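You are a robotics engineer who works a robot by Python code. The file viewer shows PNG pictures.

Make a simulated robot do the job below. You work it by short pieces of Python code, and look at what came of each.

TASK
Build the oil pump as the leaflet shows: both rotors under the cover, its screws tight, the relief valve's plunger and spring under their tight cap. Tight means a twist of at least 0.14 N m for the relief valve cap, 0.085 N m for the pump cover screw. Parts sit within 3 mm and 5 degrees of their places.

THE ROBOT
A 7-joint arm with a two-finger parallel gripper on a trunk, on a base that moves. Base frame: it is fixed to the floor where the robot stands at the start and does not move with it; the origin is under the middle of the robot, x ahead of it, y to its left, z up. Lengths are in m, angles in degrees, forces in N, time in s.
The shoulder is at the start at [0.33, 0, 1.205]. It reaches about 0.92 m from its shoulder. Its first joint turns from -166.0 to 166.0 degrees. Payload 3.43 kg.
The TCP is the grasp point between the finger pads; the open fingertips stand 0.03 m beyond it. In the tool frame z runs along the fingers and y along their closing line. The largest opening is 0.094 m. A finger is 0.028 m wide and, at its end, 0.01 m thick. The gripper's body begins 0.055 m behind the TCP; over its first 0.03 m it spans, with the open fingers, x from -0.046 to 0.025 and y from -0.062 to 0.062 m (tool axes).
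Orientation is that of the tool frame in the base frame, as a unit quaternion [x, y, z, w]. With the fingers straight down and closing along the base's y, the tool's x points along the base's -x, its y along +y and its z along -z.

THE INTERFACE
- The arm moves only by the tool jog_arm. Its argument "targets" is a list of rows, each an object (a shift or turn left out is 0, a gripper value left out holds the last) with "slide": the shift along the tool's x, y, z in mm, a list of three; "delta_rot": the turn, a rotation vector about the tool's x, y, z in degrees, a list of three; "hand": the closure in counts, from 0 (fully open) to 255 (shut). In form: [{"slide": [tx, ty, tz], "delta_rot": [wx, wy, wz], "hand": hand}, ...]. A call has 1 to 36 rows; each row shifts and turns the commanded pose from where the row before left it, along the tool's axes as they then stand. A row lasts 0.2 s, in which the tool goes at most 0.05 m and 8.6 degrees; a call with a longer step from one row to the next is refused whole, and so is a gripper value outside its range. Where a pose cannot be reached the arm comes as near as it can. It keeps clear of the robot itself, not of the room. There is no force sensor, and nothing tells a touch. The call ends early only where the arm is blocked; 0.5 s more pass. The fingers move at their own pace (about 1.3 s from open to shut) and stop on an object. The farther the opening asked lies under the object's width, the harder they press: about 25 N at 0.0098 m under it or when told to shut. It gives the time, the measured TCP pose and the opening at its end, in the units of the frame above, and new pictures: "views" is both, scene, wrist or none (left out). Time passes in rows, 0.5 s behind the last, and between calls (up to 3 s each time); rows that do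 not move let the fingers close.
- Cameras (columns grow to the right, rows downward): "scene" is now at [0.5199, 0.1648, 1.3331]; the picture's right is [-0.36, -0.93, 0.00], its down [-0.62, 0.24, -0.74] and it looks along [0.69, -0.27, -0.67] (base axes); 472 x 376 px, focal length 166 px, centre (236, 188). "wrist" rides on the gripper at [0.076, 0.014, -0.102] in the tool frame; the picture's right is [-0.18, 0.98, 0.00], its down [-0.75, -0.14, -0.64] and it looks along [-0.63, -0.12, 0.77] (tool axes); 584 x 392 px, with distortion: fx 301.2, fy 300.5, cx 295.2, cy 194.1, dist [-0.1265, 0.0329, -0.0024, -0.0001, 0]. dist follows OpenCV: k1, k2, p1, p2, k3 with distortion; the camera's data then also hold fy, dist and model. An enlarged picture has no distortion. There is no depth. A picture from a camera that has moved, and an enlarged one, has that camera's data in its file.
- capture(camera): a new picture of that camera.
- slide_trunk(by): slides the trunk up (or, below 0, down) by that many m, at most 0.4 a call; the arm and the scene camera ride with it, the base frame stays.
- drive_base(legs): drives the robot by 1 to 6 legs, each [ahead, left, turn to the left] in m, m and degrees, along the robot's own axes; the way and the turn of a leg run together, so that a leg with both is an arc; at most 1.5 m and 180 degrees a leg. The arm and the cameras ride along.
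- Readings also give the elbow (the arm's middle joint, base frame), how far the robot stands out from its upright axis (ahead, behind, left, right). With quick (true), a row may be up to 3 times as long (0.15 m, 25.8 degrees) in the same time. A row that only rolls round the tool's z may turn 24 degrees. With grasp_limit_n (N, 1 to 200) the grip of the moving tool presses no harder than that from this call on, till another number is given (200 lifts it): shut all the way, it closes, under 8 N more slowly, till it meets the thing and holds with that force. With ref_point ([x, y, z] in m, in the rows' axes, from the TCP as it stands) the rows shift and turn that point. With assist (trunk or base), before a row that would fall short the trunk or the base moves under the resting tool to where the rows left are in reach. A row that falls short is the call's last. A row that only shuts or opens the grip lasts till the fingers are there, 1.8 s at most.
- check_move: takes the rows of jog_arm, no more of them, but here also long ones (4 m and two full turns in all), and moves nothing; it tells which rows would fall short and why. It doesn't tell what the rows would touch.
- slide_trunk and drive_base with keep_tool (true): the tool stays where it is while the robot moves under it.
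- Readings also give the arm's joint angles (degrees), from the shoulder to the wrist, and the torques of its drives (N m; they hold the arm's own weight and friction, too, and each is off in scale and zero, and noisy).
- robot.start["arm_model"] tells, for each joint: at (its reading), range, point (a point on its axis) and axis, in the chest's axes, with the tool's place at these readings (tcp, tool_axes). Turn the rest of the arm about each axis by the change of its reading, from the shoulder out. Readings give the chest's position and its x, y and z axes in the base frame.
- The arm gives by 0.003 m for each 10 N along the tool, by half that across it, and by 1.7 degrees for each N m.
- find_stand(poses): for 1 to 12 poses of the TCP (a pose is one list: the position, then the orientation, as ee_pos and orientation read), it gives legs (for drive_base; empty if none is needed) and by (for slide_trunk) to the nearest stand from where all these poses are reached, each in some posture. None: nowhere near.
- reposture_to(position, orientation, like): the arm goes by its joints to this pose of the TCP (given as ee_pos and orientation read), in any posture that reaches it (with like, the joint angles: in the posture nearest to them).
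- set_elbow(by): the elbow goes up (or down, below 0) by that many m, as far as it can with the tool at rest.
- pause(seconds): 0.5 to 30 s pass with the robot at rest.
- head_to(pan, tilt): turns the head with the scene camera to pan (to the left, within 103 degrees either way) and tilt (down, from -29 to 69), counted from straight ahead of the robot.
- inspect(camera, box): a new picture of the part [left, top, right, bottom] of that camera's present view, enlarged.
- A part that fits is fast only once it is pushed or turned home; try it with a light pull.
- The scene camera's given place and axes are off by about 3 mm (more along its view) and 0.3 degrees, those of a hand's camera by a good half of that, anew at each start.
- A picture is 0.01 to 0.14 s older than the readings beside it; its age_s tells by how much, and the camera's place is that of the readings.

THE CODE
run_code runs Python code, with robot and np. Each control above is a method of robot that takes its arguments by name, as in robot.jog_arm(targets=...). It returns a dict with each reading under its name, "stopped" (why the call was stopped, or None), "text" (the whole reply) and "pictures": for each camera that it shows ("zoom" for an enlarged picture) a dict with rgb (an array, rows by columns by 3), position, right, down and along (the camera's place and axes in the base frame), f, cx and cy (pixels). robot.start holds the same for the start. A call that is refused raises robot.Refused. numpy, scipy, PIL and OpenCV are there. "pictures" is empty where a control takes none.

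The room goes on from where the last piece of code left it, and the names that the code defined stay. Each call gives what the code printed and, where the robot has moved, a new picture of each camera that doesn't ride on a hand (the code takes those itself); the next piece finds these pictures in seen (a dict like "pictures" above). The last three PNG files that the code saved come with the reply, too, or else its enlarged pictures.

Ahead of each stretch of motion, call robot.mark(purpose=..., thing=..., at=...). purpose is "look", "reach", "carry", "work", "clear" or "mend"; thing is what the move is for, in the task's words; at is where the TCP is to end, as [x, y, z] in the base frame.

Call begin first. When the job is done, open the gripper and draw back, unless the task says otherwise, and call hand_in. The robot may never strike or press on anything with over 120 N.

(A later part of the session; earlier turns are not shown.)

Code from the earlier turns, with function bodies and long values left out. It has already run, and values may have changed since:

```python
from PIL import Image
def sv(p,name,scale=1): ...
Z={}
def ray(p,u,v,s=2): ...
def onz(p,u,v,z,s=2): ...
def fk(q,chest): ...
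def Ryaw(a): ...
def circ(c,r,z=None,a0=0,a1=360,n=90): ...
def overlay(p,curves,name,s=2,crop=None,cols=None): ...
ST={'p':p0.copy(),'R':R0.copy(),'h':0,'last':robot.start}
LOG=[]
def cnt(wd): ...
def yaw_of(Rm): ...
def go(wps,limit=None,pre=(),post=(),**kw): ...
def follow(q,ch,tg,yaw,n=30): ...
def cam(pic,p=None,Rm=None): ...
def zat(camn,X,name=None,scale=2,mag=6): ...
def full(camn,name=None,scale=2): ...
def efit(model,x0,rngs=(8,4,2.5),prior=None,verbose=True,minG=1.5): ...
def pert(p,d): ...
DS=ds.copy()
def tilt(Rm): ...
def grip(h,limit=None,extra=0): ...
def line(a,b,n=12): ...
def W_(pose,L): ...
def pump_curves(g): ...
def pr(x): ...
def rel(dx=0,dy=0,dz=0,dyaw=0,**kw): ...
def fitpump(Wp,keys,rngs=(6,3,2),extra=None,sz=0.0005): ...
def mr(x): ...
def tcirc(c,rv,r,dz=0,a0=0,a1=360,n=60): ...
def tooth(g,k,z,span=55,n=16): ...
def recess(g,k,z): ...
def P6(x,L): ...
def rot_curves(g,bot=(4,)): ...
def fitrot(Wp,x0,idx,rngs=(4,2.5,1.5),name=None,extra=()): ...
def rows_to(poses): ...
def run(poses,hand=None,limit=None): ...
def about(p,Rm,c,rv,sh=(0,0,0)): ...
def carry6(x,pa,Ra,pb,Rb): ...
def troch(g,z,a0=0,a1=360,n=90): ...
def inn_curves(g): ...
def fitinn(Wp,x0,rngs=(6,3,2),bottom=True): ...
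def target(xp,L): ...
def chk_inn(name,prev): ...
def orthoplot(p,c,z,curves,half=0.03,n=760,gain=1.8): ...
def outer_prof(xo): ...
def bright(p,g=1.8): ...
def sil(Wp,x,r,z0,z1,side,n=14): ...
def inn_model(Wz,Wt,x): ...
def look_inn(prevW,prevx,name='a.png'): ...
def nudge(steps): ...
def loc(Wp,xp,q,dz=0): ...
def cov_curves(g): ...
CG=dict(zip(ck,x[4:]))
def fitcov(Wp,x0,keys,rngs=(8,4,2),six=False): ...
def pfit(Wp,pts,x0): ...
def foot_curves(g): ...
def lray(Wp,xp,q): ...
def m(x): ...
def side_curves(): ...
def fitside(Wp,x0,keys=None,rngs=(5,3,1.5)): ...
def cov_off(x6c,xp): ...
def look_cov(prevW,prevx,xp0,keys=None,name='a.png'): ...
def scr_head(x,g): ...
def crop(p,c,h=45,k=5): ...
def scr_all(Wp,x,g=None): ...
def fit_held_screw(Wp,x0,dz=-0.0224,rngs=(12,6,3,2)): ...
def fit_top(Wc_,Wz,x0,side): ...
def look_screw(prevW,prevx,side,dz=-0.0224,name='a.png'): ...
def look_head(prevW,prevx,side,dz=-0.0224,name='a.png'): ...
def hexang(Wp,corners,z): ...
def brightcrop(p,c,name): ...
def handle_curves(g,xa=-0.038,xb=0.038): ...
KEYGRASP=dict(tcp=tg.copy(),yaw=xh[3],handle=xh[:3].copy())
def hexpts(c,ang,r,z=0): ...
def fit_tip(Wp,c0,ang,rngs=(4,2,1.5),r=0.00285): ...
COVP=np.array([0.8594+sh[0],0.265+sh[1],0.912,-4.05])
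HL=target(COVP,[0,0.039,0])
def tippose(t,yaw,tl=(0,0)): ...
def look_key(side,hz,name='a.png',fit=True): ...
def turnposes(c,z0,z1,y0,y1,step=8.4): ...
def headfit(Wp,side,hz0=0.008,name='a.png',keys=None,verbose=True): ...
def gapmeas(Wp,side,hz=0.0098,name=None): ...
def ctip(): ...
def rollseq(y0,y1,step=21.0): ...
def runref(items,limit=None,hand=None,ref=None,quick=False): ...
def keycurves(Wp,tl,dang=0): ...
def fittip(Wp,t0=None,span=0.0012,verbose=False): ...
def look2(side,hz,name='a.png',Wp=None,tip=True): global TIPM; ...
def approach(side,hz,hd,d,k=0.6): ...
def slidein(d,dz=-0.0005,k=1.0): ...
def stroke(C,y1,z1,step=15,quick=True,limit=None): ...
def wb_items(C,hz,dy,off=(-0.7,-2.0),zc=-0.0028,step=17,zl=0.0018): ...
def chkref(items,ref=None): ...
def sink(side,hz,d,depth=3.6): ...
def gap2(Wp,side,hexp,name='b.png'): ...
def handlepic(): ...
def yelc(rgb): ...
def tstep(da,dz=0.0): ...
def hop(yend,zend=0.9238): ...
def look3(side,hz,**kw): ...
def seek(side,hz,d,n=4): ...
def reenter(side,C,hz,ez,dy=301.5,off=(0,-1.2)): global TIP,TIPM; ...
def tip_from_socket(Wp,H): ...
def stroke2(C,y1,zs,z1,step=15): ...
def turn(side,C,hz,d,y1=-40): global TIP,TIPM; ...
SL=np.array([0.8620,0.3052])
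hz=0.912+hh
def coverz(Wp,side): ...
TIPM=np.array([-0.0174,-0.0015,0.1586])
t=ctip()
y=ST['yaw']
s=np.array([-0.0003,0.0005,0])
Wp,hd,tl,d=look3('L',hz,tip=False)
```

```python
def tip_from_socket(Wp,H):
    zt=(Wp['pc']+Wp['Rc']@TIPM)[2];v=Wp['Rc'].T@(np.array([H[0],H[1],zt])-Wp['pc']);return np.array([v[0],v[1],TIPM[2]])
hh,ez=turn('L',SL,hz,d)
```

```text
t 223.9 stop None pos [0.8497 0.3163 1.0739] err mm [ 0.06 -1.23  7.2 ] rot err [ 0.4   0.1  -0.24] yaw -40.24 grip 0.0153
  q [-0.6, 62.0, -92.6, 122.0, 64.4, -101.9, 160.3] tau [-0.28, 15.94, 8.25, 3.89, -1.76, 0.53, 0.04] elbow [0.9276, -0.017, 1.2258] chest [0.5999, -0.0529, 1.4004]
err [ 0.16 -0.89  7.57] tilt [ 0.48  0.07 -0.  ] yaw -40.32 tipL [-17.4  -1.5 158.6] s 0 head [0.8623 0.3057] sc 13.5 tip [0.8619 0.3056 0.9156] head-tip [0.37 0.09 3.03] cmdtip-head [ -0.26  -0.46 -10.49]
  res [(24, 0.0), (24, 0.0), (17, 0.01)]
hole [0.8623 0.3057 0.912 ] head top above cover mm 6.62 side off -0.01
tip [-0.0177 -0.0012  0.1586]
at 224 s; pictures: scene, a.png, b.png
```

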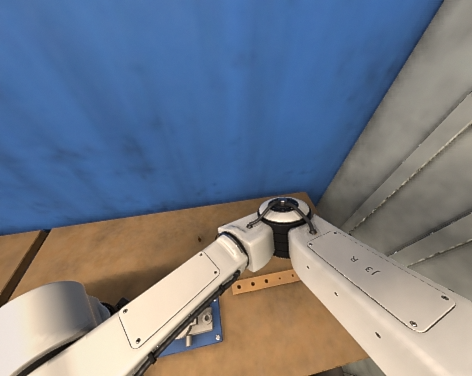

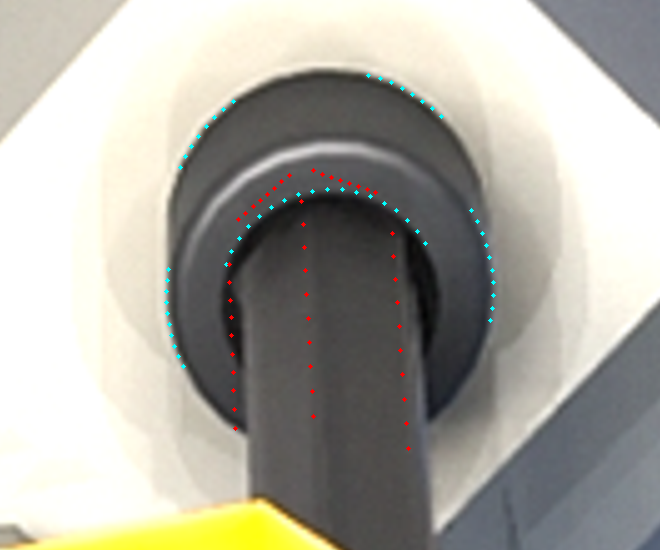

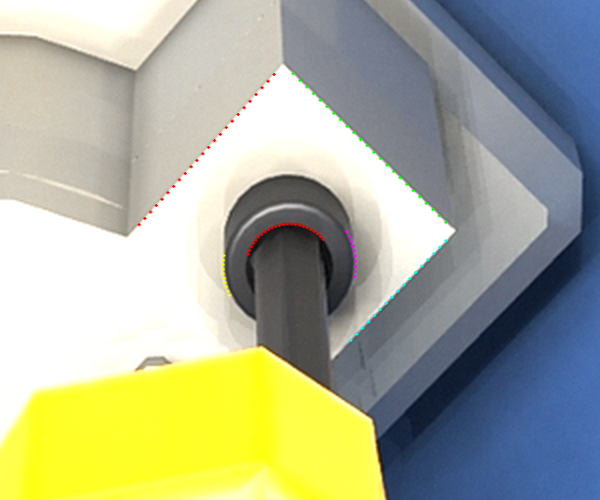

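```python
def seek(side,hz,d,n=4):
    for i in range(n):
        off=np.hypot(d[0],d[1])
        if (off<0.6 and d[2]>0.3) or d[2]>1.2: return d,True
        t=ctip();y=ST['yaw'];s=np.array([d[0],d[1],0])*1e-3
        if i==0 and d[2]<-0.7:
            runref([(t+s*0.85+[0,0,(d[2]+0.7)*1e-3*0.5],y),(t+s*0.85+[0,0,(d[2]-0.6)*1e-3],y)])
        else:
            runref([(t+s*0.9+[0,0,0.0012],y),(None,y),(t+s*0.9+[0,0,0.0004],y),(t+s*0.9+[0,0,-0.0004],y)])
        Wp,hd,tl,d=look3(side,hz,tip=False)
    return d,((np.hypot(d[0],d[1])<0.6 and d[2]>0.3) or d[2]>1.2)
hz=0.912+hh
d,ok=reenter('L',SL,hz,ez+0.0005,off=(-0.5,-1.3))
```

```text
t 229.0 stop None pos [0.8657 0.3213 1.0793] err mm [0.43 0.11 8.95] rot err [ 0.4  -0.11 -0.58] yaw -99.08 grip 0.0153
  q [-5.3, 92.3, -111.7, 120.7, 80.2, -69.9, -134.2] tau [0.38, 18.17, 8.83, 1.62, -1.33, 0.32, 0.08] elbow [0.9697, 0.01, 1.4007] chest [0.6, -0.0528, 1.4009]
err [0.45 0.31 9.58] tilt [ 0.47 -0.09 -0.  ] yaw -99.02 tipL [-17.59  -1.16 158.6 ] s 21.2 head [0.862  0.3065] sc 13.9 tip [0.8621 0.3056 0.9212] head-tip [-0.02  0.86 -2.57] cmdtip-head [-0.52 -2.5  -6.87]
t 229.8 stop None pos [0.8648 0.3216 1.0757] err mm [-0.45 -0.32  8.52] rot err [ 0.55 -0.28 -0.58] yaw -99.08 grip 0.0153
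  q [-5.4, 92.0, -112.0, 120.6, 79.6, -69.8, -134.0] tau [-0.98, 18.03, 8.51, 0.79, -1.02, 0.32, 0.01] elbow [0.9653, 0.0111, 1.4002] chest [0.6, -0.0528, 1.4009]
err [-0.25 -0.28  9.51] tilt [ 0.55 -0.27 -0.  ] yaw -99.03 tipL [-17.59  -1.16 158.6 ] s 0 head [0.8619 0.3061] sc 16.9 tip [0.8618 0.306  0.9179] head-tip [0.06 0.14 0.7 ] cmdtip-head [ -0.39  -1.41 -10.04]
in: True
at 230 s; pictures: scene, a.png
```

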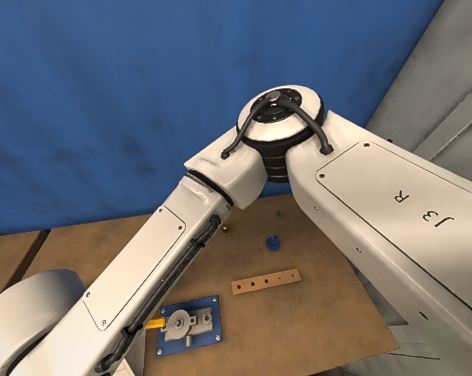

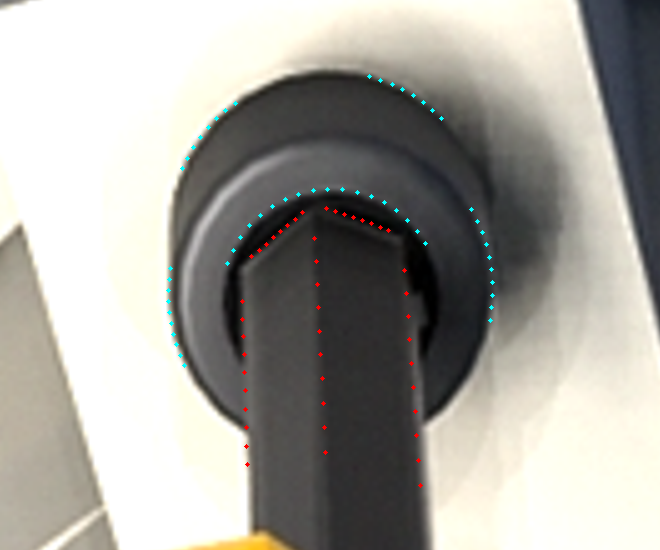

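```python
hh,ez=turn('L',SL,hz,d-[0,0,0.3],y1=72)
h0=yelc(handlepic());print(h0, ST['last']['joint torques'][6])
robot.mark(purpose='work',thing='left pump cover screw: tighten with the hex key',at=[float(a) for a in tippose([*SL,0.9145],40)[0]])
if ST['last']['joint torques'][6]<0.2:
  for i in range(5):
    t7,lag,g,hp=tstep(12,-0.00003)
    if (t7-0.05)>0.12 or g>0.0156 or lag>0.3 or abs(yelc(hp)[1]-h0[1])>3: break
```

```text
t 233.5 stop None pos [0.8568 0.2882 1.0737] err mm [ 1.34 -0.63 11.05] rot err [ 0.29 -0.21 -0.71] yaw 71.29 grip 0.0153
  q [3.4, 74.6, -102.6, 126.2, 69.9, -89.1, 52.8] tau [-0.79, 13.97, 5.75, 2.04, -0.92, 0.61, 0.06] elbow [0.9596, -0.0447, 1.2969] chest [0.5995, -0.0529, 1.4004]
err [ 0.87 -0.35 10.51] tilt [ 0.35 -0.14 -0.  ] yaw 71.33 tipL [-17.59  -1.16 158.6 ] s 0 head [0.8629 0.3058] sc 18.6 tip [0.8635 0.3057 0.9147] head-tip [-0.53  0.1   3.4 ] cmdtip-head [ -0.92  -0.64 -14.04]
  res [(24, 0.01), (11, 0.01), (19, 0.02)]
hole [0.863  0.3059 0.912 ] head top above cover mm 6.12 side off 0.09
tip [-0.0175 -0.0007  0.1586]
(np.int64(80), np.int64(157), np.int64(380)) 0.06
t 234.4 stop None pos [0.8527 0.2916 1.0738] err mm [ 0.53  1.15 11.18] rot err [-0.08 -0.31 -0.67] yaw 59.33 grip 0.0153
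  q [2.6, 73.6, -101.6, 125.8, 70.0, -90.8, 65.0] tau [-0.58, 14.63, 6.65, 2.39, -1.19, 0.62, 0.09] elbow [0.9561, -0.0361, 1.2901] chest [0.5995, -0.0534, 1.3997]
   >> yaw cmd 60.0 lag -0.69 tau7 0.09 grip 0.0153 handle (np.int64(80), np.int64(157), np.int64(380))
t 235.2 stop None pos [0.8501 0.293  1.0735] err mm [ 0.82  0.28 10.91] rot err [ 0.2  -0.16 -0.46] yaw 47.54 grip 0.0153
  q [2.6, 71.6, -100.5, 126.0, 68.8, -92.6, 76.5] tau [-0.86, 14.7, 7.01, 2.23, -1.01, 0.69, 0.21] elbow [0.9529, -0.0354, 1.2777] chest [0.5995, -0.0536, 1.3997]
   >> yaw cmd 48.0 lag -0.41 tau7 0.21 grip 0.0153 handle (np.int64(79), np.int64(157), np.int64(380))
at 235 s; pictures: scene, a.png, b.png
```

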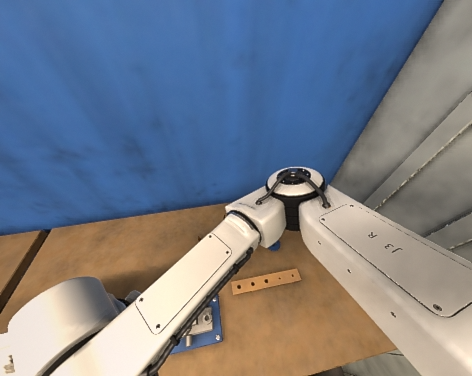

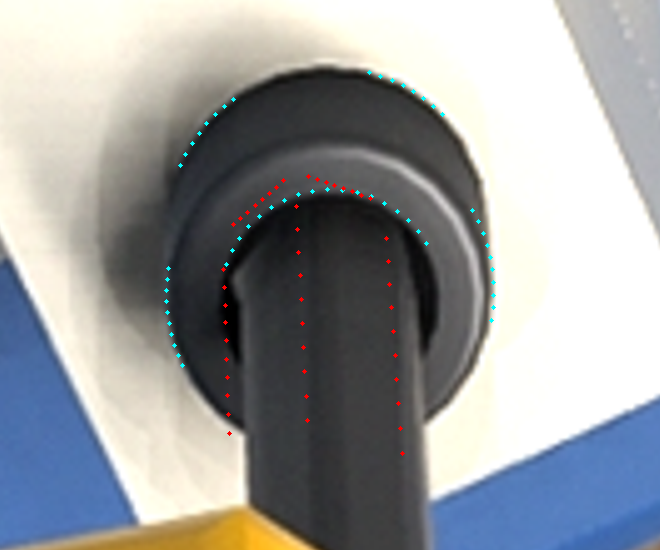

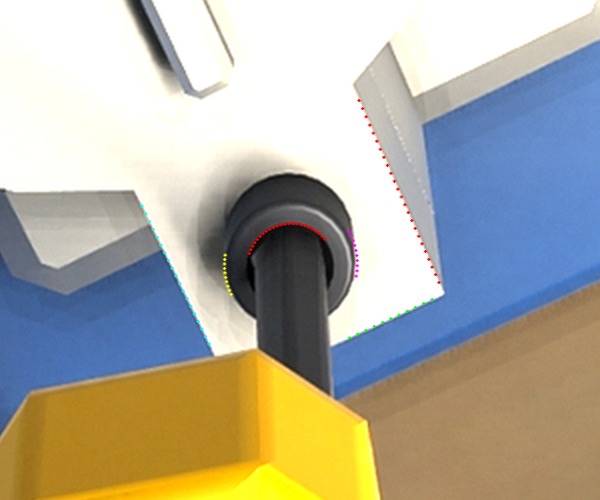

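```python
t7,lag,g,hp=tstep(6)
```

```text
t 235.8 stop None pos [0.8495 0.2936 1.0735] err mm [ 1.47 -0.47 10.91] rot err [ 0.19 -0.17 -0.06] yaw 41.94 grip 0.0153
  q [2.5, 71.1, -100.3, 126.0, 68.5, -93.0, 82.3] tau [-0.81, 14.48, 6.94, 3.11, -1.01, 0.67, 0.21] elbow [0.948, -0.0348, 1.2737] chest [0.5995, -0.0537, 1.3998]
   >> yaw cmd 42.0 lag -0.1 tau7 0.21 grip 0.0153 handle (np.int64(79), np.int64(157), np.int64(380))
at 236 s; pictures: scene, 610_zoom.png
```

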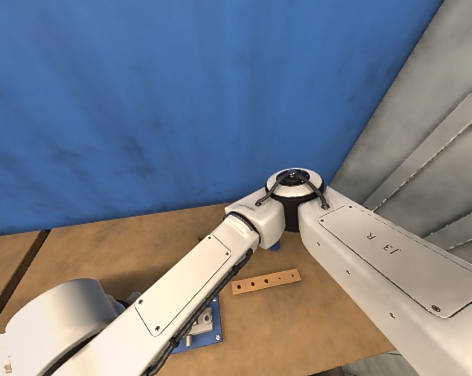

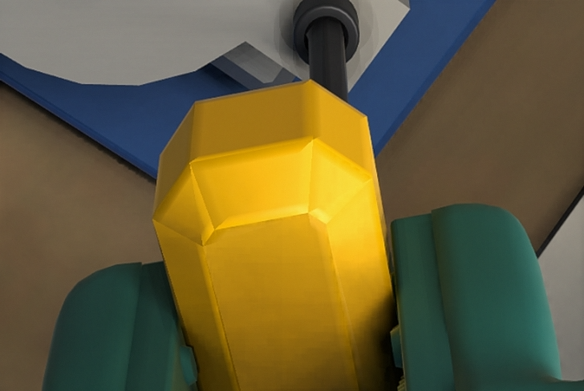

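```python
t7,lag,g,hp=tstep(6)
Wp=cam(zat('wrist',[HL[0],HL[1],0.92],mag=6));H,hh=gap2(Wp,'L',0.006)
```

```text
t 236.5 stop None pos [0.8489 0.2952 1.0738] err mm [ 1.97 -0.35 11.21] rot err [ 0.04 -0.11 -0.25] yaw 35.75 grip 0.0153
  q [2.2, 70.2, -99.6, 125.8, 68.2, -94.1, 88.2] tau [-1.25, 15.04, 7.89, 2.54, -1.12, 0.52, 0.31] elbow [0.951, -0.0352, 1.27] chest [0.5995, -0.0536, 1.3997]
   >> yaw cmd 36.0 lag -0.24 tau7 0.31 grip 0.0153 handle (np.int64(79), np.int64(157), np.int64(380))
err [ 0.78  0.43 10.51] tilt [ 0.1  -0.14 -0.  ] yaw 35.76 tipL [-17.55  -0.69 158.6 ] s 0 head [0.8628 0.3059] sc 17.4 tip [0.8628 0.306  0.9146] head-tip [ 0.   -0.08  3.44] cmdtip-head [ -1.22  -0.57 -14.01]
  res [(24, 0.0), (22, 0.0), (11, 0.0)]
hole [0.8628 0.3059 0.912 ] head top above cover mm 6.03 side off 0.03
at 237 s; pictures: scene, a.png, b.png
```

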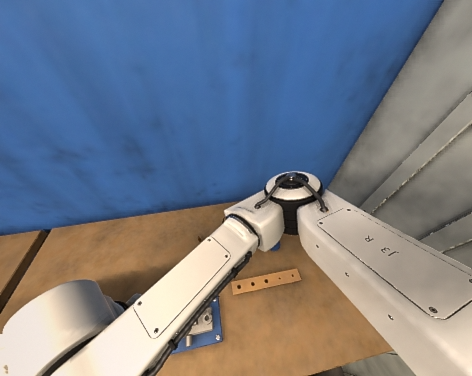

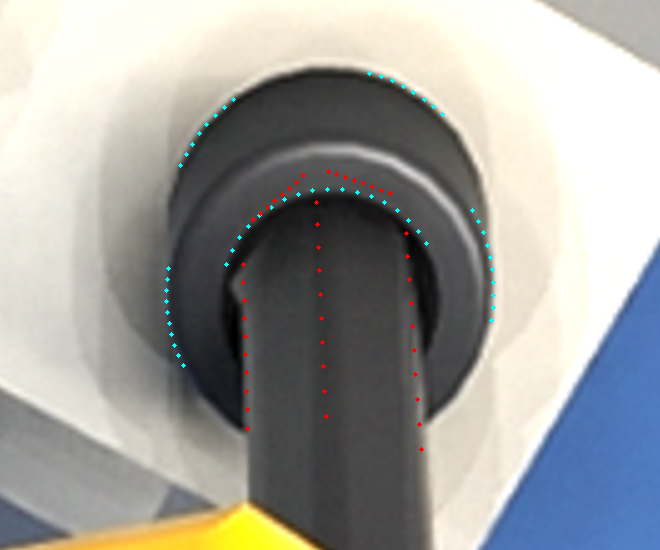

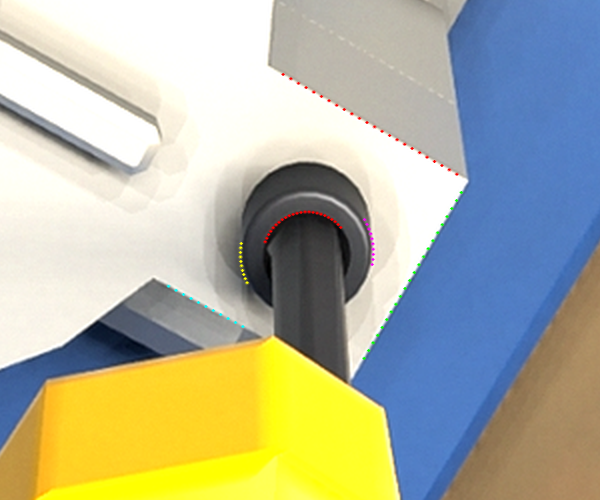

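```python
ST['p']=ST['p']+np.array([0.0005,0,0.0098])
r=ST['last'];q=np.array(r['joint angles']);ch=np.array(r['chest position'])
KS=np.array([1.0343,-0.1054])
pk,_=tippose([*KS,0.911],86);print(pk,KEYGRASP if len(str(KEYGRASP))<400 else KEYGRASP['cmd'])
for tg,yw in [(pk,86),(pk-[0,0,0.063],86),([1.121,0.188,0.90],86),([1.16,-0.19,0.88],86)]:
    q=follow(q,ch,tg,yw);P=fk(q,ch)[2];print(np.round(tg,3),q.round(0),'elbow',P[3].round(3))
S=full('scene','b.png',2)
S=pert(S,DS)
overlay(S,[line([0.6,-0.5,0.0],[1.3,-0.5,0.0],20),line([1.3,-0.5,0],[1.3,-0.5,1.6],20),line([0.6,-0.5,1.3],[1.3,-0.5,1.3],20),circ([*KS,0.901],0.008,n=8)],'b.png',s=2)
```

```text
[ 1.0324 -0.1229  1.0696] [ 1.0321 -0.1258  1.0059]
[ 1.032 -0.123  1.07 ] [  61.   89. -112.  124.   77.  -73.  -21.] elbow [ 0.809 -0.362  1.381]
[ 1.032 -0.123  1.007] [  60.   84. -118.  119.   70.  -69.  -21.] elbow [ 0.812 -0.354  1.34 ]
[1.121 0.188 0.9  ] [   8.   67. -108.   74.   71.  -67.  -13.] elbow [ 0.938 -0.068  1.244]
[ 1.16 -0.19  0.88] [  43.   70. -116.   70.   78.  -60.  -52.] elbow [ 0.872 -0.265  1.258]
at 237 s; pictures: b.png
```

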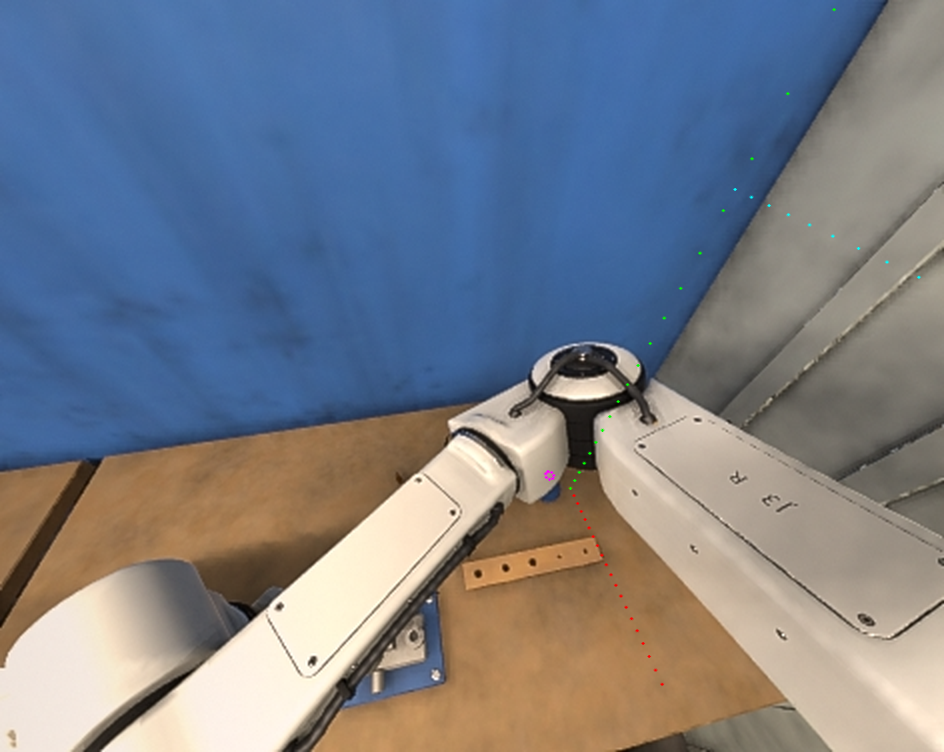

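```python
S0=robot.start['pictures']['scene'];sv(S0,'a.png',2)
for uv in [(885,0),(657,372)]:
    print(S['position'],ray(S,*uv))
print(S0['position'])
```

```text
[0.7945 0.1176 1.5196] (array([0.7945, 0.1176, 1.5196]), array([ 0.5887, -0.8084,  0.0057]))
[0.7945 0.1176 1.5196] (array([0.7945, 0.1176, 1.5196]), array([ 0.447 , -0.6213, -0.6436]))
[0.5199 0.1648 1.3331]
at 237 s; pictures: a.png
```

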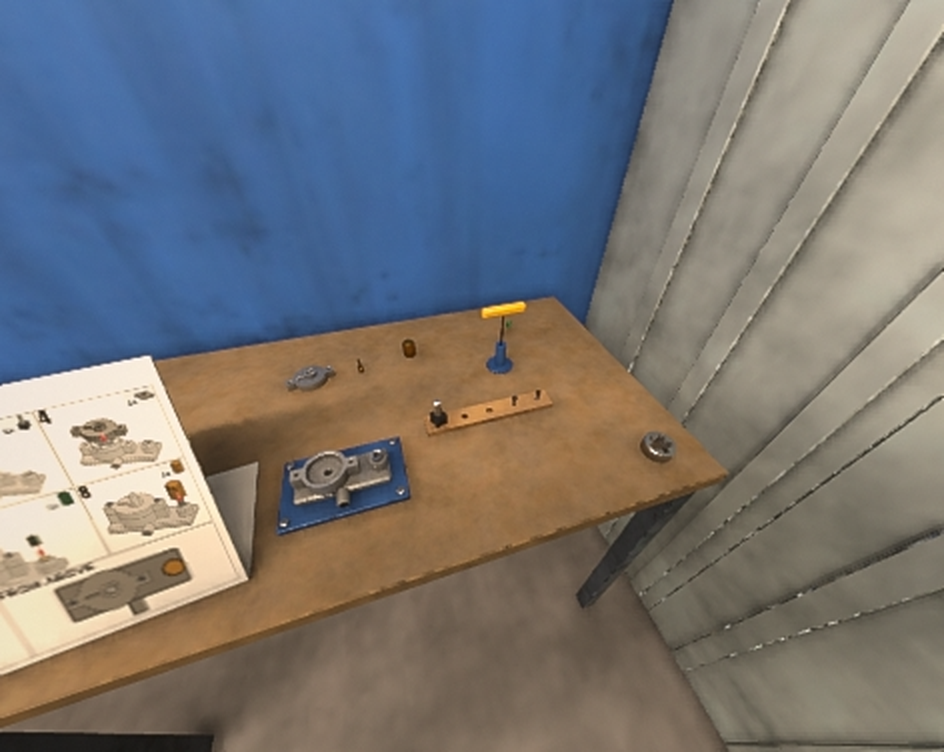

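```python
for uv in [(628,575),(672,645),(722,745)]: print(onz(S0,*uv,0.0))
o0,d0=ray(S0,672,0);o1,d1=ray(S,885,0)
A=np.array([d0[:2],-d1[:2]]).T;s=np.linalg.solve(A,(o1-o0)[:2]);print('corner',o0[:2]+s[0]*d0[:2])
```

```text
[ 0.6945 -0.5065  0.    ]
[ 0.4844 -0.4997  0.    ]
[ 0.2732 -0.4602  0.    ]
corner [ 1.2763 -0.5441]
at 237 s; pictures: none, as the robot has not moved
```

```python
p=ST['p'].copy();y=ST['yaw']
pk,_=tippose([*KS,0.912],86)
robot.mark(purpose='carry',thing='hex key back to its stand',at=[float(a) for a in pk])
r=go([(p[0],p[1],p[2]+0.012,y+0.8),(p[0]+0.008,p[1]-0.004,p[2]+0.038,y+3),(p[0]+0.04,p[1]-0.07,p[2]+0.046,y+12),(pk[0]-0.01,pk[1]+0.025,pk[2]+0.028,83),(pk[0],pk[1],pk[2],86)],v=0.16)
Wp=cam(zat('wrist',[*KS,0.905],mag=6));Z['stand1']=Wp
tl,_=fittip(Wp,TIPM,verbose=True);print(tl,Wp['pc'],Wp['pc']+Wp['Rc']@tl)
overlay(Wp,keycurves(Wp,tl)+[circ([*KS,0.901],0.00375,n=20),circ([*KS,0.901],0.009,n=30)],'a.png',s=2)
```

```text
t 240.9 stop None pos [ 1.0303 -0.126   1.0669] err mm [-2.09 -3.14 -3.7 ] rot err [ 0.4 -0.1 -0.3] yaw 85.7 grip 0.0153
  q [63.5, 83.1, -107.7, 124.3, 74.1, -79.1, -22.7] tau [-0.82, 17.32, 8.9, 2.5, -1.44, 0.31, 0.1] elbow [0.7939, -0.3682, 1.3383] chest [0.6013, -0.0539, 1.3987]
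  res [(10, 0.25), (8, 0.4), (6, 0.25), (8, 0.16), (8, 0.19)]
[-0.0175 -0.0005  0.1586] [ 1.0307 -0.1259  1.0674] [ 1.0328 -0.1073  0.9089]
at 241 s; pictures: scene, a.png
```

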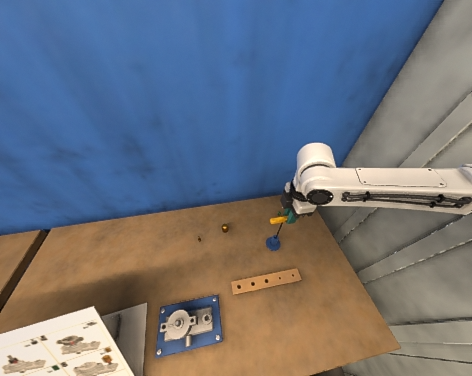

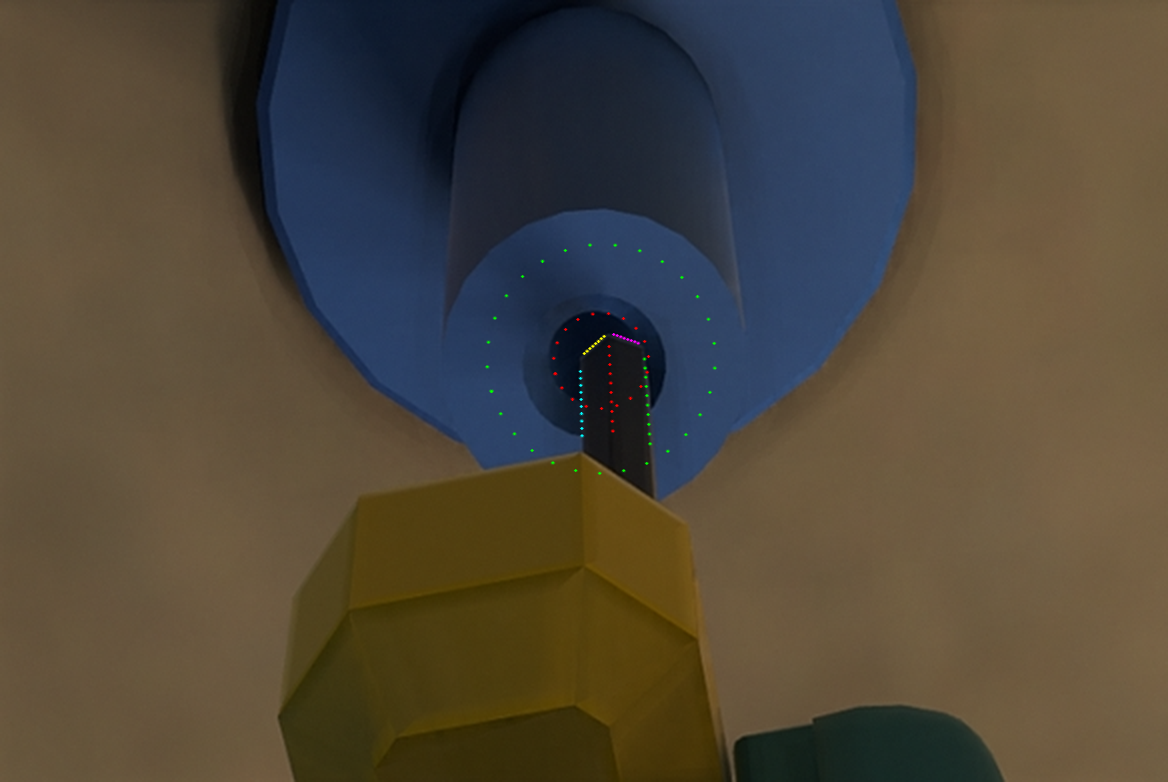

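```python
B=bright(Wp,2.2);y=yaw_of(Wp['Rc'])
def stc(x): return [circ([x[0],x[1],0.901],x[2],a0=y+100,a1=y+260,n=30),circ([x[0],x[1],0.901],x[3],a0=y+110,a1=y+330,n=30)]
c0=onz(Wp,594,365,0.901)
x=efit(lambda x:[(B,c) for c in stc(x)],[c0[0],c0[1],0.012,0.0056],rngs=(5,3,2),minG=0.4)
t=Wp['pc']+Wp['Rc']@tl
print(x,'hole-tip',(x[:2]-t[:2])*1000)
overlay(B,stc(x),'a.png',s=2,crop=(350,150,850,550));KS2=x[:2].copy()
```

```text
res [(29, 0.18), (30, 0.1)]
[ 1.0349 -0.1051  0.0121  0.0056] hole-tip [2.1651 2.1947]
at 241 s; pictures: a.png
```

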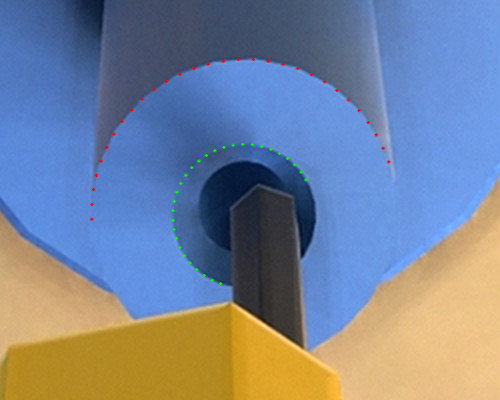

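```python
p=ST['p']+np.array([0.0021,0.0021,0]);y=86.2
robot.mark(purpose='carry',thing='hex key into its stand',at=[float(p[0]-0.002),float(p[1]-0.003),1.007])
r=go([(p[0],p[1],p[2]-0.004,y),(p[0],p[1],p[2]-0.014,y),(p[0],p[1],p[2]-0.060,y)],v=0.045)
Wp=cam(zat('wrist',[*KS,0.905],'a.png',mag=4));print(Wp['pc'],tilt(Wp['Rc']));Image.fromarray(handlepic()).save('b.png')
```

```text
t 242.9 stop None pos [ 1.0306 -0.1227  1.0096] err mm [-3.89 -1.94 -1.  ] rot err [-0.17 -0.32 -0.66] yaw 85.54 grip 0.0153
  q [62.0, 77.9, -114.2, 119.8, 66.4, -75.8, -22.7] tau [-2.14, 13.79, 6.27, 3.25, -0.21, 0.88, 0.07] elbow [0.7964, -0.356, 1.3089] chest [0.5998, -0.0532, 1.4023]
[ 1.0301 -0.1222  1.0102] [-0.1479 -0.3407  0.0004]
at 243 s; pictures: scene, a.png, b.png
```

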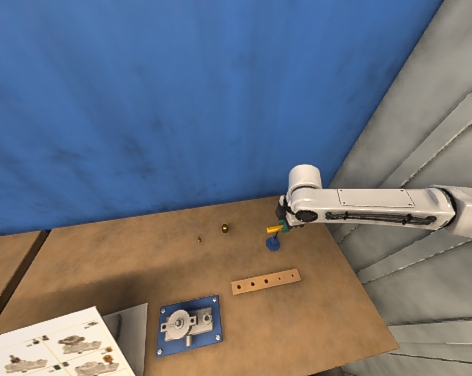

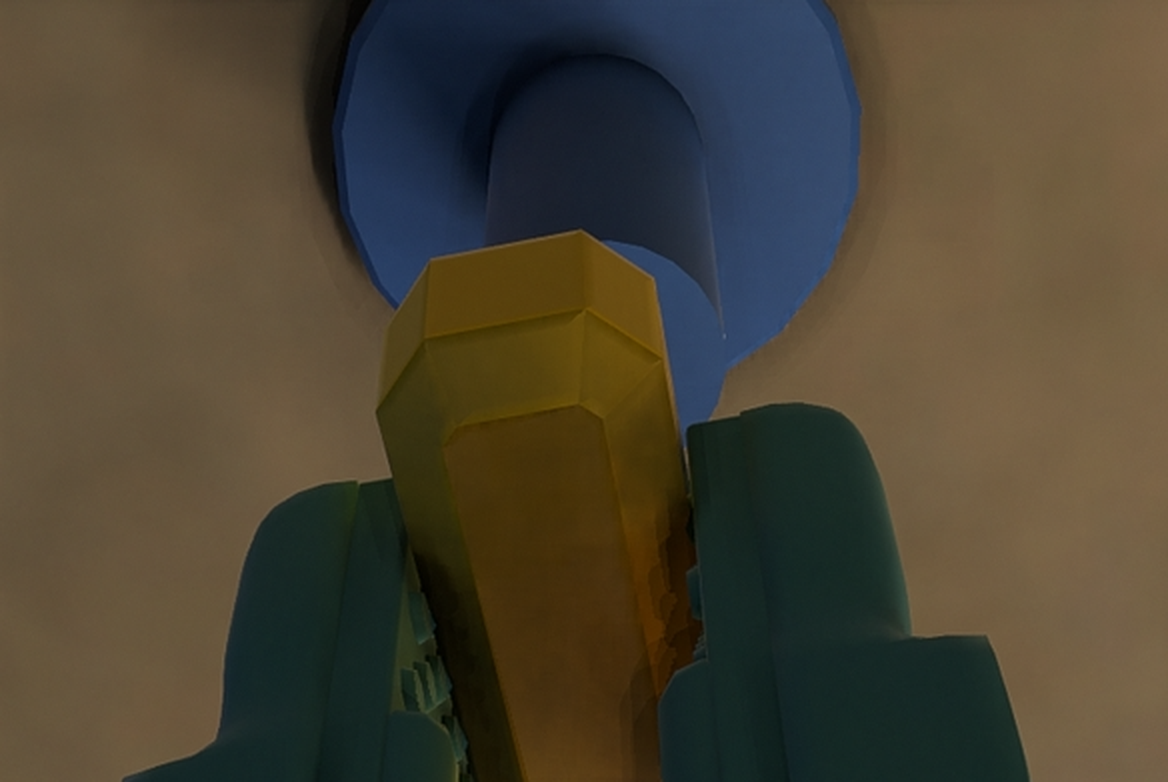

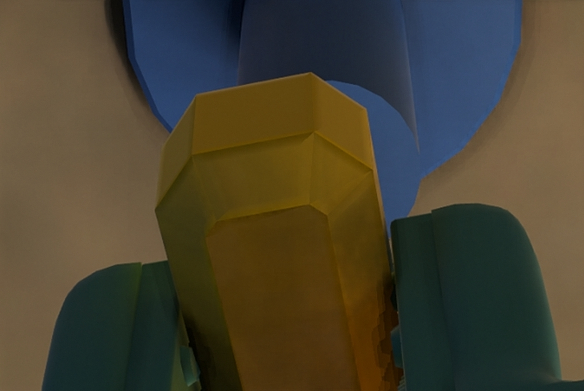

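```python
print(list(Z.keys()))
ims=[Z[k]['rgb'] for k in ('w23_plg','w45_spring','w23_cap')]
ims=[np.clip(i.astype(float)*1.5,0,255).astype('u1') for i in ims]
Image.fromarray(np.hstack(ims)).save('a.png')
z1=zat('scene',[1.13,0.13,0.86],'b.png',scale=2,mag=6)
```

```text
['s1_body', 's1_cover', 's1_rack', 's1_key', 's1_outer', 'w0_body', 'w0_outer', 'w0_p2', 's1_p2', 's1_inner', 'w0_fl', 'w0_fr', 's2_outer', 's2_body', 's2_inner', 's2_screws', 's2_key', 's2_cover', 'w1', 'w1_outer', 'w1_body', 'w2', 'w2_outer', 's3_body', 's3_cover', 's3_rack', 's3_key', 'w3', 'w3_outer', 'w4_outer', 'w5', 'w5_body', 'w5_c', 'w6_body', 'w7_body', 'w8', 's8', 'w9', 'w10', 'w11', 'w12', 's12', 'w13', 'w14', 's14', 'w22', 'w23', 'w23_cover', 'w23_plg', 'w23_cap', 'w24', 's24', 'w25', 'w26', 'w26b', 'w32', 'w32b', 's32', 's32key', 's39', 'w45', 's45', 'w45_spring', 'scrR_110', 'scrR_m40', 'scrR_20', 'f20', 'stand1']
at 243 s; pictures: a.png, b.png
```

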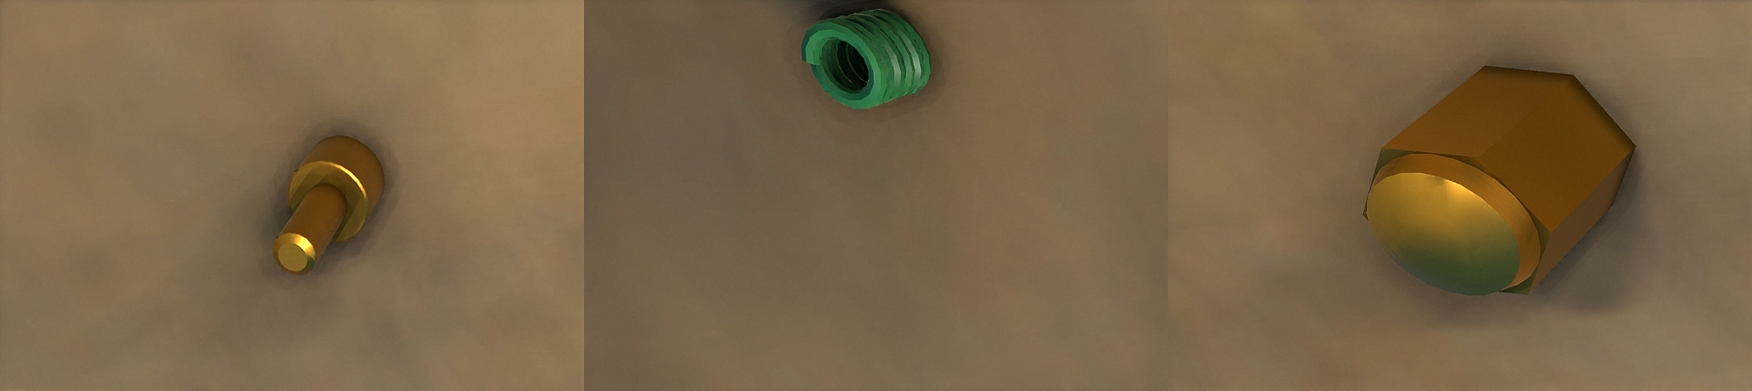

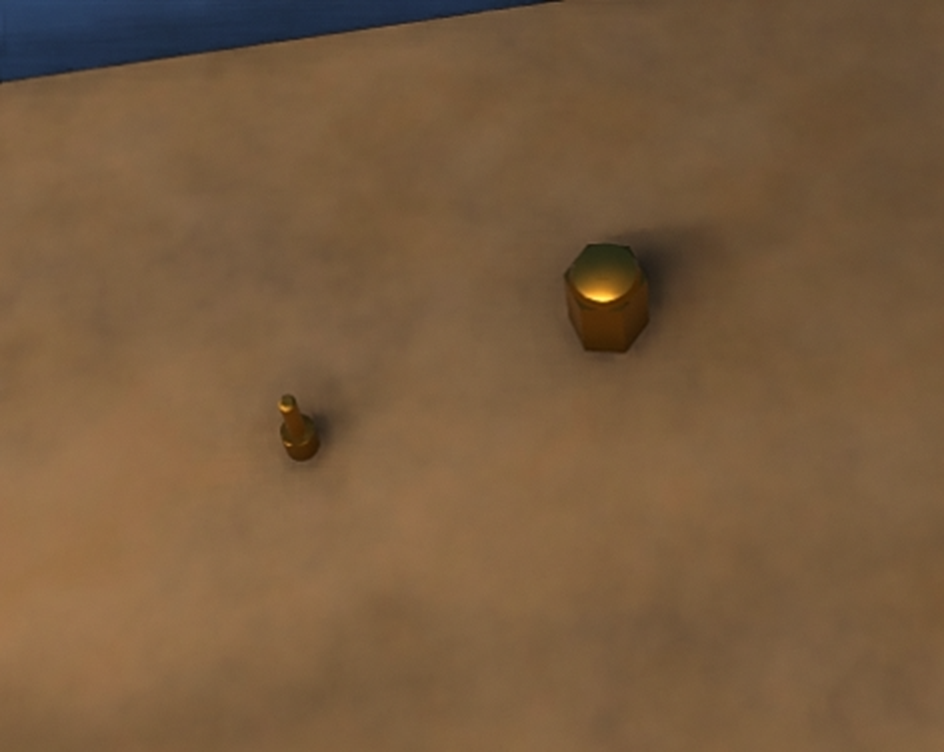

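```python
W0=cam(Z['w23_plg']);B0=bright(W0,1.6);y0=yaw_of(W0['Rc'])
def plc(Wp,x,g):
    c=np.array([x[0],x[1],x[2]]);v=c-Wp['position'];a=np.degrees(np.arctan2(v[1],v[0]));X=[x[0],x[1],x[2],0,0,0]
    return [circ(c+[0,0,0.0006],g[0],a0=a+120,a1=a+240,n=16),circ(c+[0,0,g[1]],g[0],a0=a+110,a1=a+250,n=16),circ(c+[0,0,g[3]],g[4],n=20),
            sil(Wp,X,g[0],0.002,g[1]-0.002,1,8),sil(Wp,X,g[0],0.002,g[1]-0.002,-1,8),sil(Wp,X,g[2],g[1]+0.009,g[3]-0.003,1,8),sil(Wp,X,g[2],g[1]+0.009,g[3]-0.003,-1,8)]
cb=onz(W0,2*341,2*176,0.8435);print(cb,y0)
o,dv=ray(W0,2*293,2*257);s=((cb[:2]-o[:2])@dv[:2])/(dv[:2]@dv[:2]);print('top',o+s*dv)
ht=(o+s*dv)[2]-0.8435
x=efit(lambda x:[(B0,c) for c in plc(W0,[x[0],x[1],0.8435],x[2:])],[cb[0],cb[1],0.006,0.012,0.003,ht,0.002],rngs=(6,4,2),minG=0.5)
print(x.round(5));PG=x[2:].copy();PLG=np.array([x[0],x[1],0.8435])
overlay(B0,plc(W0,PLG,PG),'a.png',s=3,crop=(700,350,1300,900))
```

```text
[1.1253 0.1878 0.8435] -0.5769402229278747
top [1.1258 0.1881 0.8769]
  res [(16, 0.19), (16, 0.15), (20, 0.17), (7, 0.59), (6, 1.25), (8, 0.18), (7, 0.11)]
[1.1252 0.1889 0.0058 0.0129 0.003  0.0356 0.002 ]
at 243 s; pictures: a.png
```

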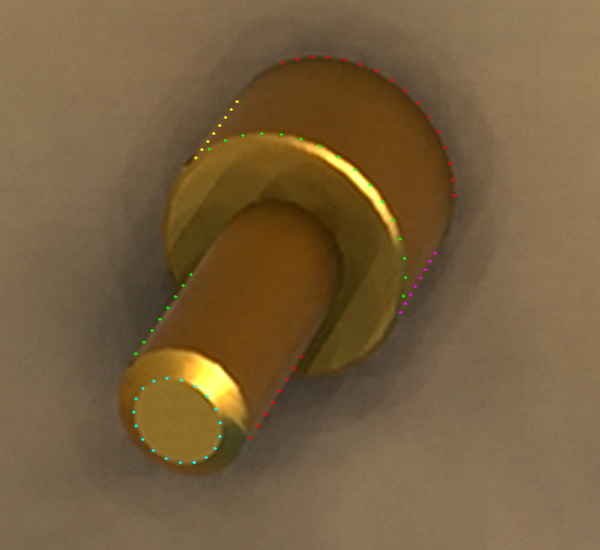

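```python
robot.mark(purpose='clear',thing='hex key',at=[1.031,-0.12,1.06])
r=grip(cnt(0.034))
p=ST['p'].copy()
OFFX=0.006
tp=PLG-Ryaw(86)@[OFFX,0,0]
robot.mark(purpose='reach',thing='relief valve plunger',at=[float(tp[0]),float(tp[1]),0.896])
r=go([(p[0],p[1],p[2]+0.03,86),(p[0]+0.006,p[1]+0.02,p[2]+0.058,86),(1.075,0.04,1.055,86),(tp[0],tp[1]-0.01,0.965,86),(tp[0]+0.001,tp[1]+0.001,0.930,86)],v=0.2)
Wp=cam(zat('wrist',PLG+[0,0,0.018],mag=6));Z['plg1']=Wp;B=bright(Wp,1.8)
overlay(B,plc(Wp,PLG,PG),'a.png',s=2);print(Wp['pc'],tilt(Wp['Rc']))
z1=zat('scene',[*KS,0.95],'b.png',scale=2,mag=4)
```

```text
t 243.7 stop None pos [ 1.0298 -0.1206  1.0073] err mm [-4.69  0.16 -3.3 ] rot err [ 0.49 -0.02 -0.09] yaw 86.11 grip 0.0341
  q [62.0, 77.7, -114.3, 119.5, 66.9, -75.4, -23.6] tau [-0.17, 16.98, 8.58, 2.81, -1.16, 0.38, 0.08] elbow [0.7981, -0.3559, 1.3086] chest [0.6, -0.053, 1.402]
t 247.0 stop None pos [1.1249 0.1935 0.9266] err mm [-1.68 -2.38 -3.4 ] rot err [ 0.65 -0.02 -0.46] yaw 85.54 grip 0.0341
  q [9.3, 67.7, -104.0, 77.3, 70.4, -72.0, -12.2] tau [-0.22, 21.97, 7.73, 2.6, -1.32, 0.35, 0.12] elbow [0.9414, -0.0743, 1.2454] chest [0.5997, -0.0545, 1.3932]
[1.1251 0.1941 0.9272] [0.4989 0.0183 0.0002]
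at 247 s; pictures: scene, a.png, b.png
```

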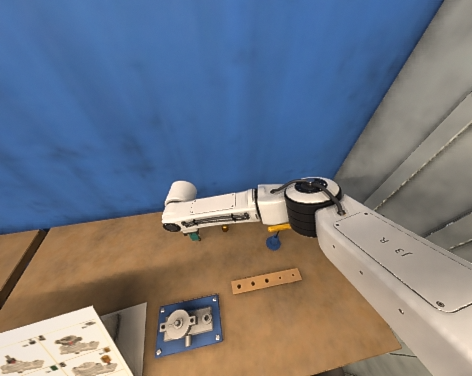

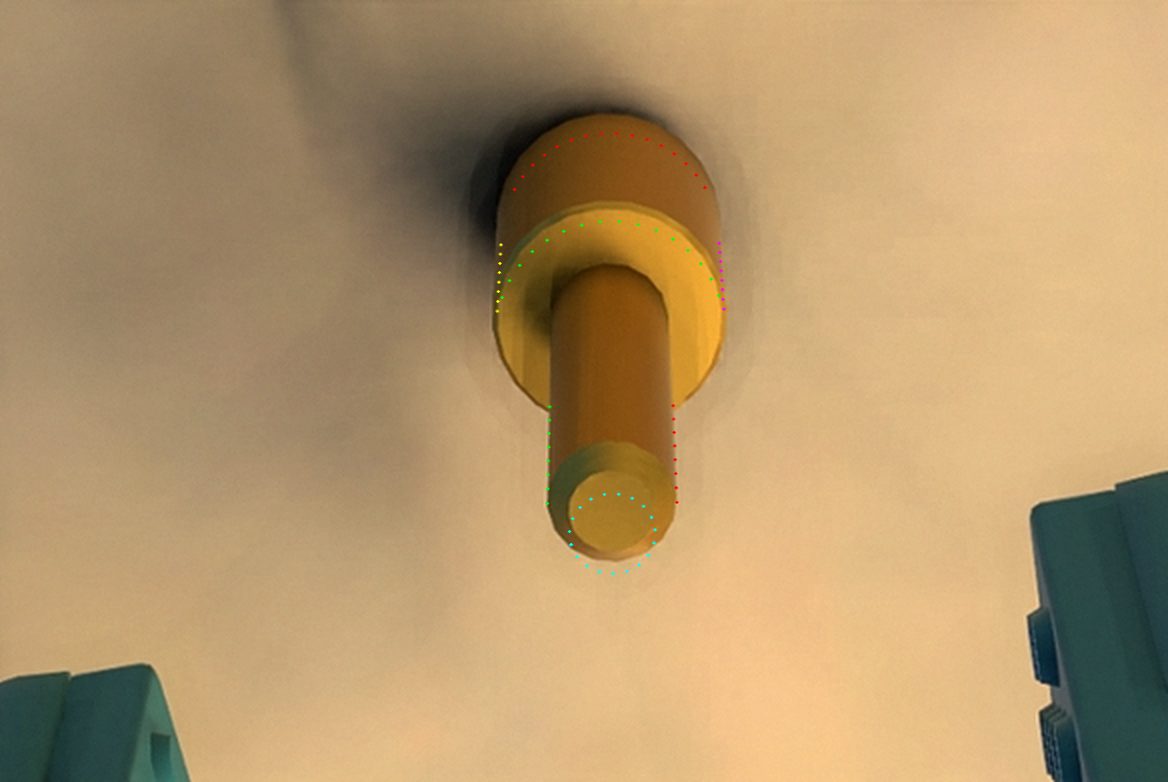

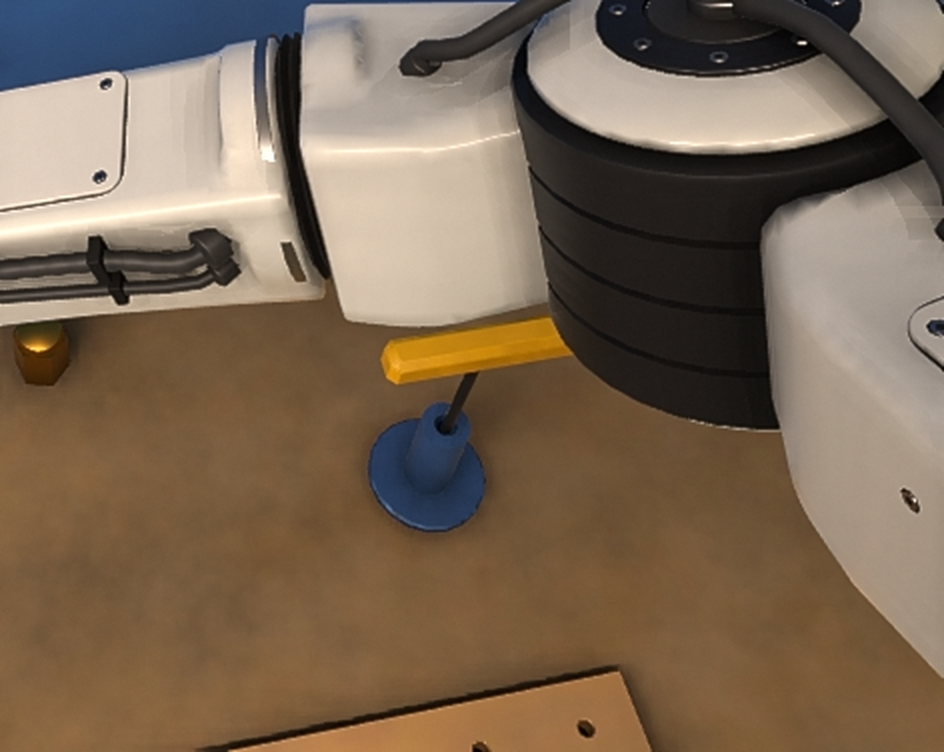

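```python
x=efit(lambda x:[(B,c) for c in plc(Wp,[x[0],x[1],0.8435],x[2:])],[PLG[0],PLG[1]-0.001,*PG],rngs=(6,3,2),minG=0.5)
print(x.round(5));PG=x[2:].copy();PLG=np.array([x[0],x[1],0.8435])
print('in tool',Wp['Rc'].T@(PLG+[0,0,0.03]-Wp['pc'])*1000)
Rc=Wp['Rc'];want=PLG+[0,0,0.0225+0.0]-Rc@[OFFX,0,0.030]
dlt=want-Wp['pc'];print(want,dlt*1000)
p=ST['p']+dlt+[0,0,-0.0005]
r=go([(p[0],p[1],ST['p'][2]-0.012,86),(p[0],p[1],p[2],86)],v=0.06,hand=cnt(0.020),hspan=(0,1))
Wp=cam(zat('wrist',PLG+[0,0,0.018],mag=5));Z['plg2']=Wp;B=bright(Wp,1.8)
x=efit(lambda x:[(B,c) for c in plc(Wp,[x[0],x[1],0.8435],PG)[:5]],PLG[:2],rngs=(10,4,2),minG=0.5);P2=np.array([x[0],x[1],0.8435])
overlay(B,plc(Wp,P2,PG),'a.png',s=2);print(Wp['pc'],tilt(Wp['Rc']),'stem in tool',Wp['Rc'].T@(P2+[0,0,0.03]-Wp['pc'])*1000)
```

```text
res [(14, 0.26), (16, 0.34), (16, 0.64), (7, 0.45), (8, 1.1), (8, 0.33), (7, 0.3)]
[1.1249 0.188  0.0059 0.014  0.003  0.036  0.0022]
in tool [ 6.6568 -0.3816 53.6158]
[1.1254 0.1937 0.8961] [  0.3217  -0.4789 -31.121 ]
t 248.2 stop None pos [1.124  0.1924 0.8964] err mm [-2.9  -3.01 -1.98] rot err [ 0.65 -0.02 -0.46] yaw 85.54 grip 0.0203
  q [7.9, 64.9, -104.6, 72.8, 69.0, -69.5, -14.0] tau [-0.85, 21.11, 7.55, 2.28, -1.31, 0.3, -0.02] elbow [0.9329, -0.0664, 1.2265] chest [0.5998, -0.0545, 1.3932]
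  res [(15, 0.38), (14, 0.37), (16, 0.86), (8, 0.52), (8, 1.27)]
[1.1249 0.1923 0.8962] [ 0.5    -0.0131  0.0001] stem in tool [ 4.5796 -0.9998 22.6515]
at 248 s; pictures: scene, a.png
```

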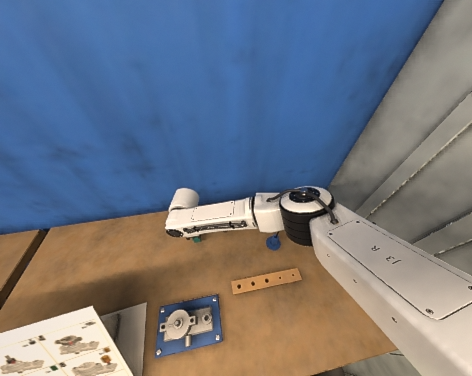

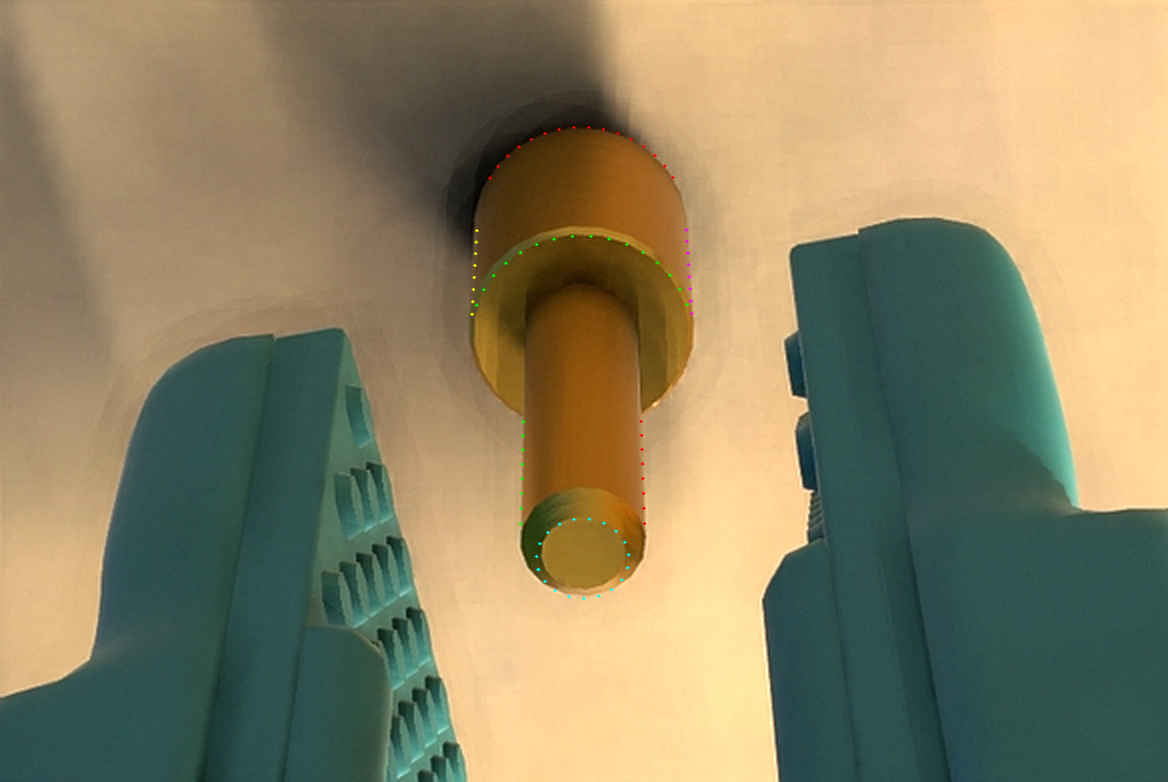

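```python
r=grip(255)
Wp=cam(zat('wrist',PLG+[0,0,0.018],mag=6));Z['plg3']=Wp;B=bright(Wp,1.8)
overlay(B,plc(Wp,P2,PG),'a.png',s=2);print(Wp['pc'],tilt(Wp['Rc']))
```

```text
t 249.2 stop None pos [1.124  0.1925 0.8963] err mm [-2.9  -2.91 -2.08] rot err [ 0.65 -0.02 -0.46] yaw 85.54 grip 0.0045
  q [7.8, 64.8, -104.6, 72.8, 69.0, -69.4, -14.1] tau [-0.93, 21.43, 7.52, 3.1, -1.13, 0.33, 0.09] elbow [0.9329, -0.0664, 1.2265] chest [0.5997, -0.0545, 1.3932]
[1.1244 0.1929 0.8958] [0.5405 0.0049 0.0002]
at 249 s; pictures: scene, a.png
```

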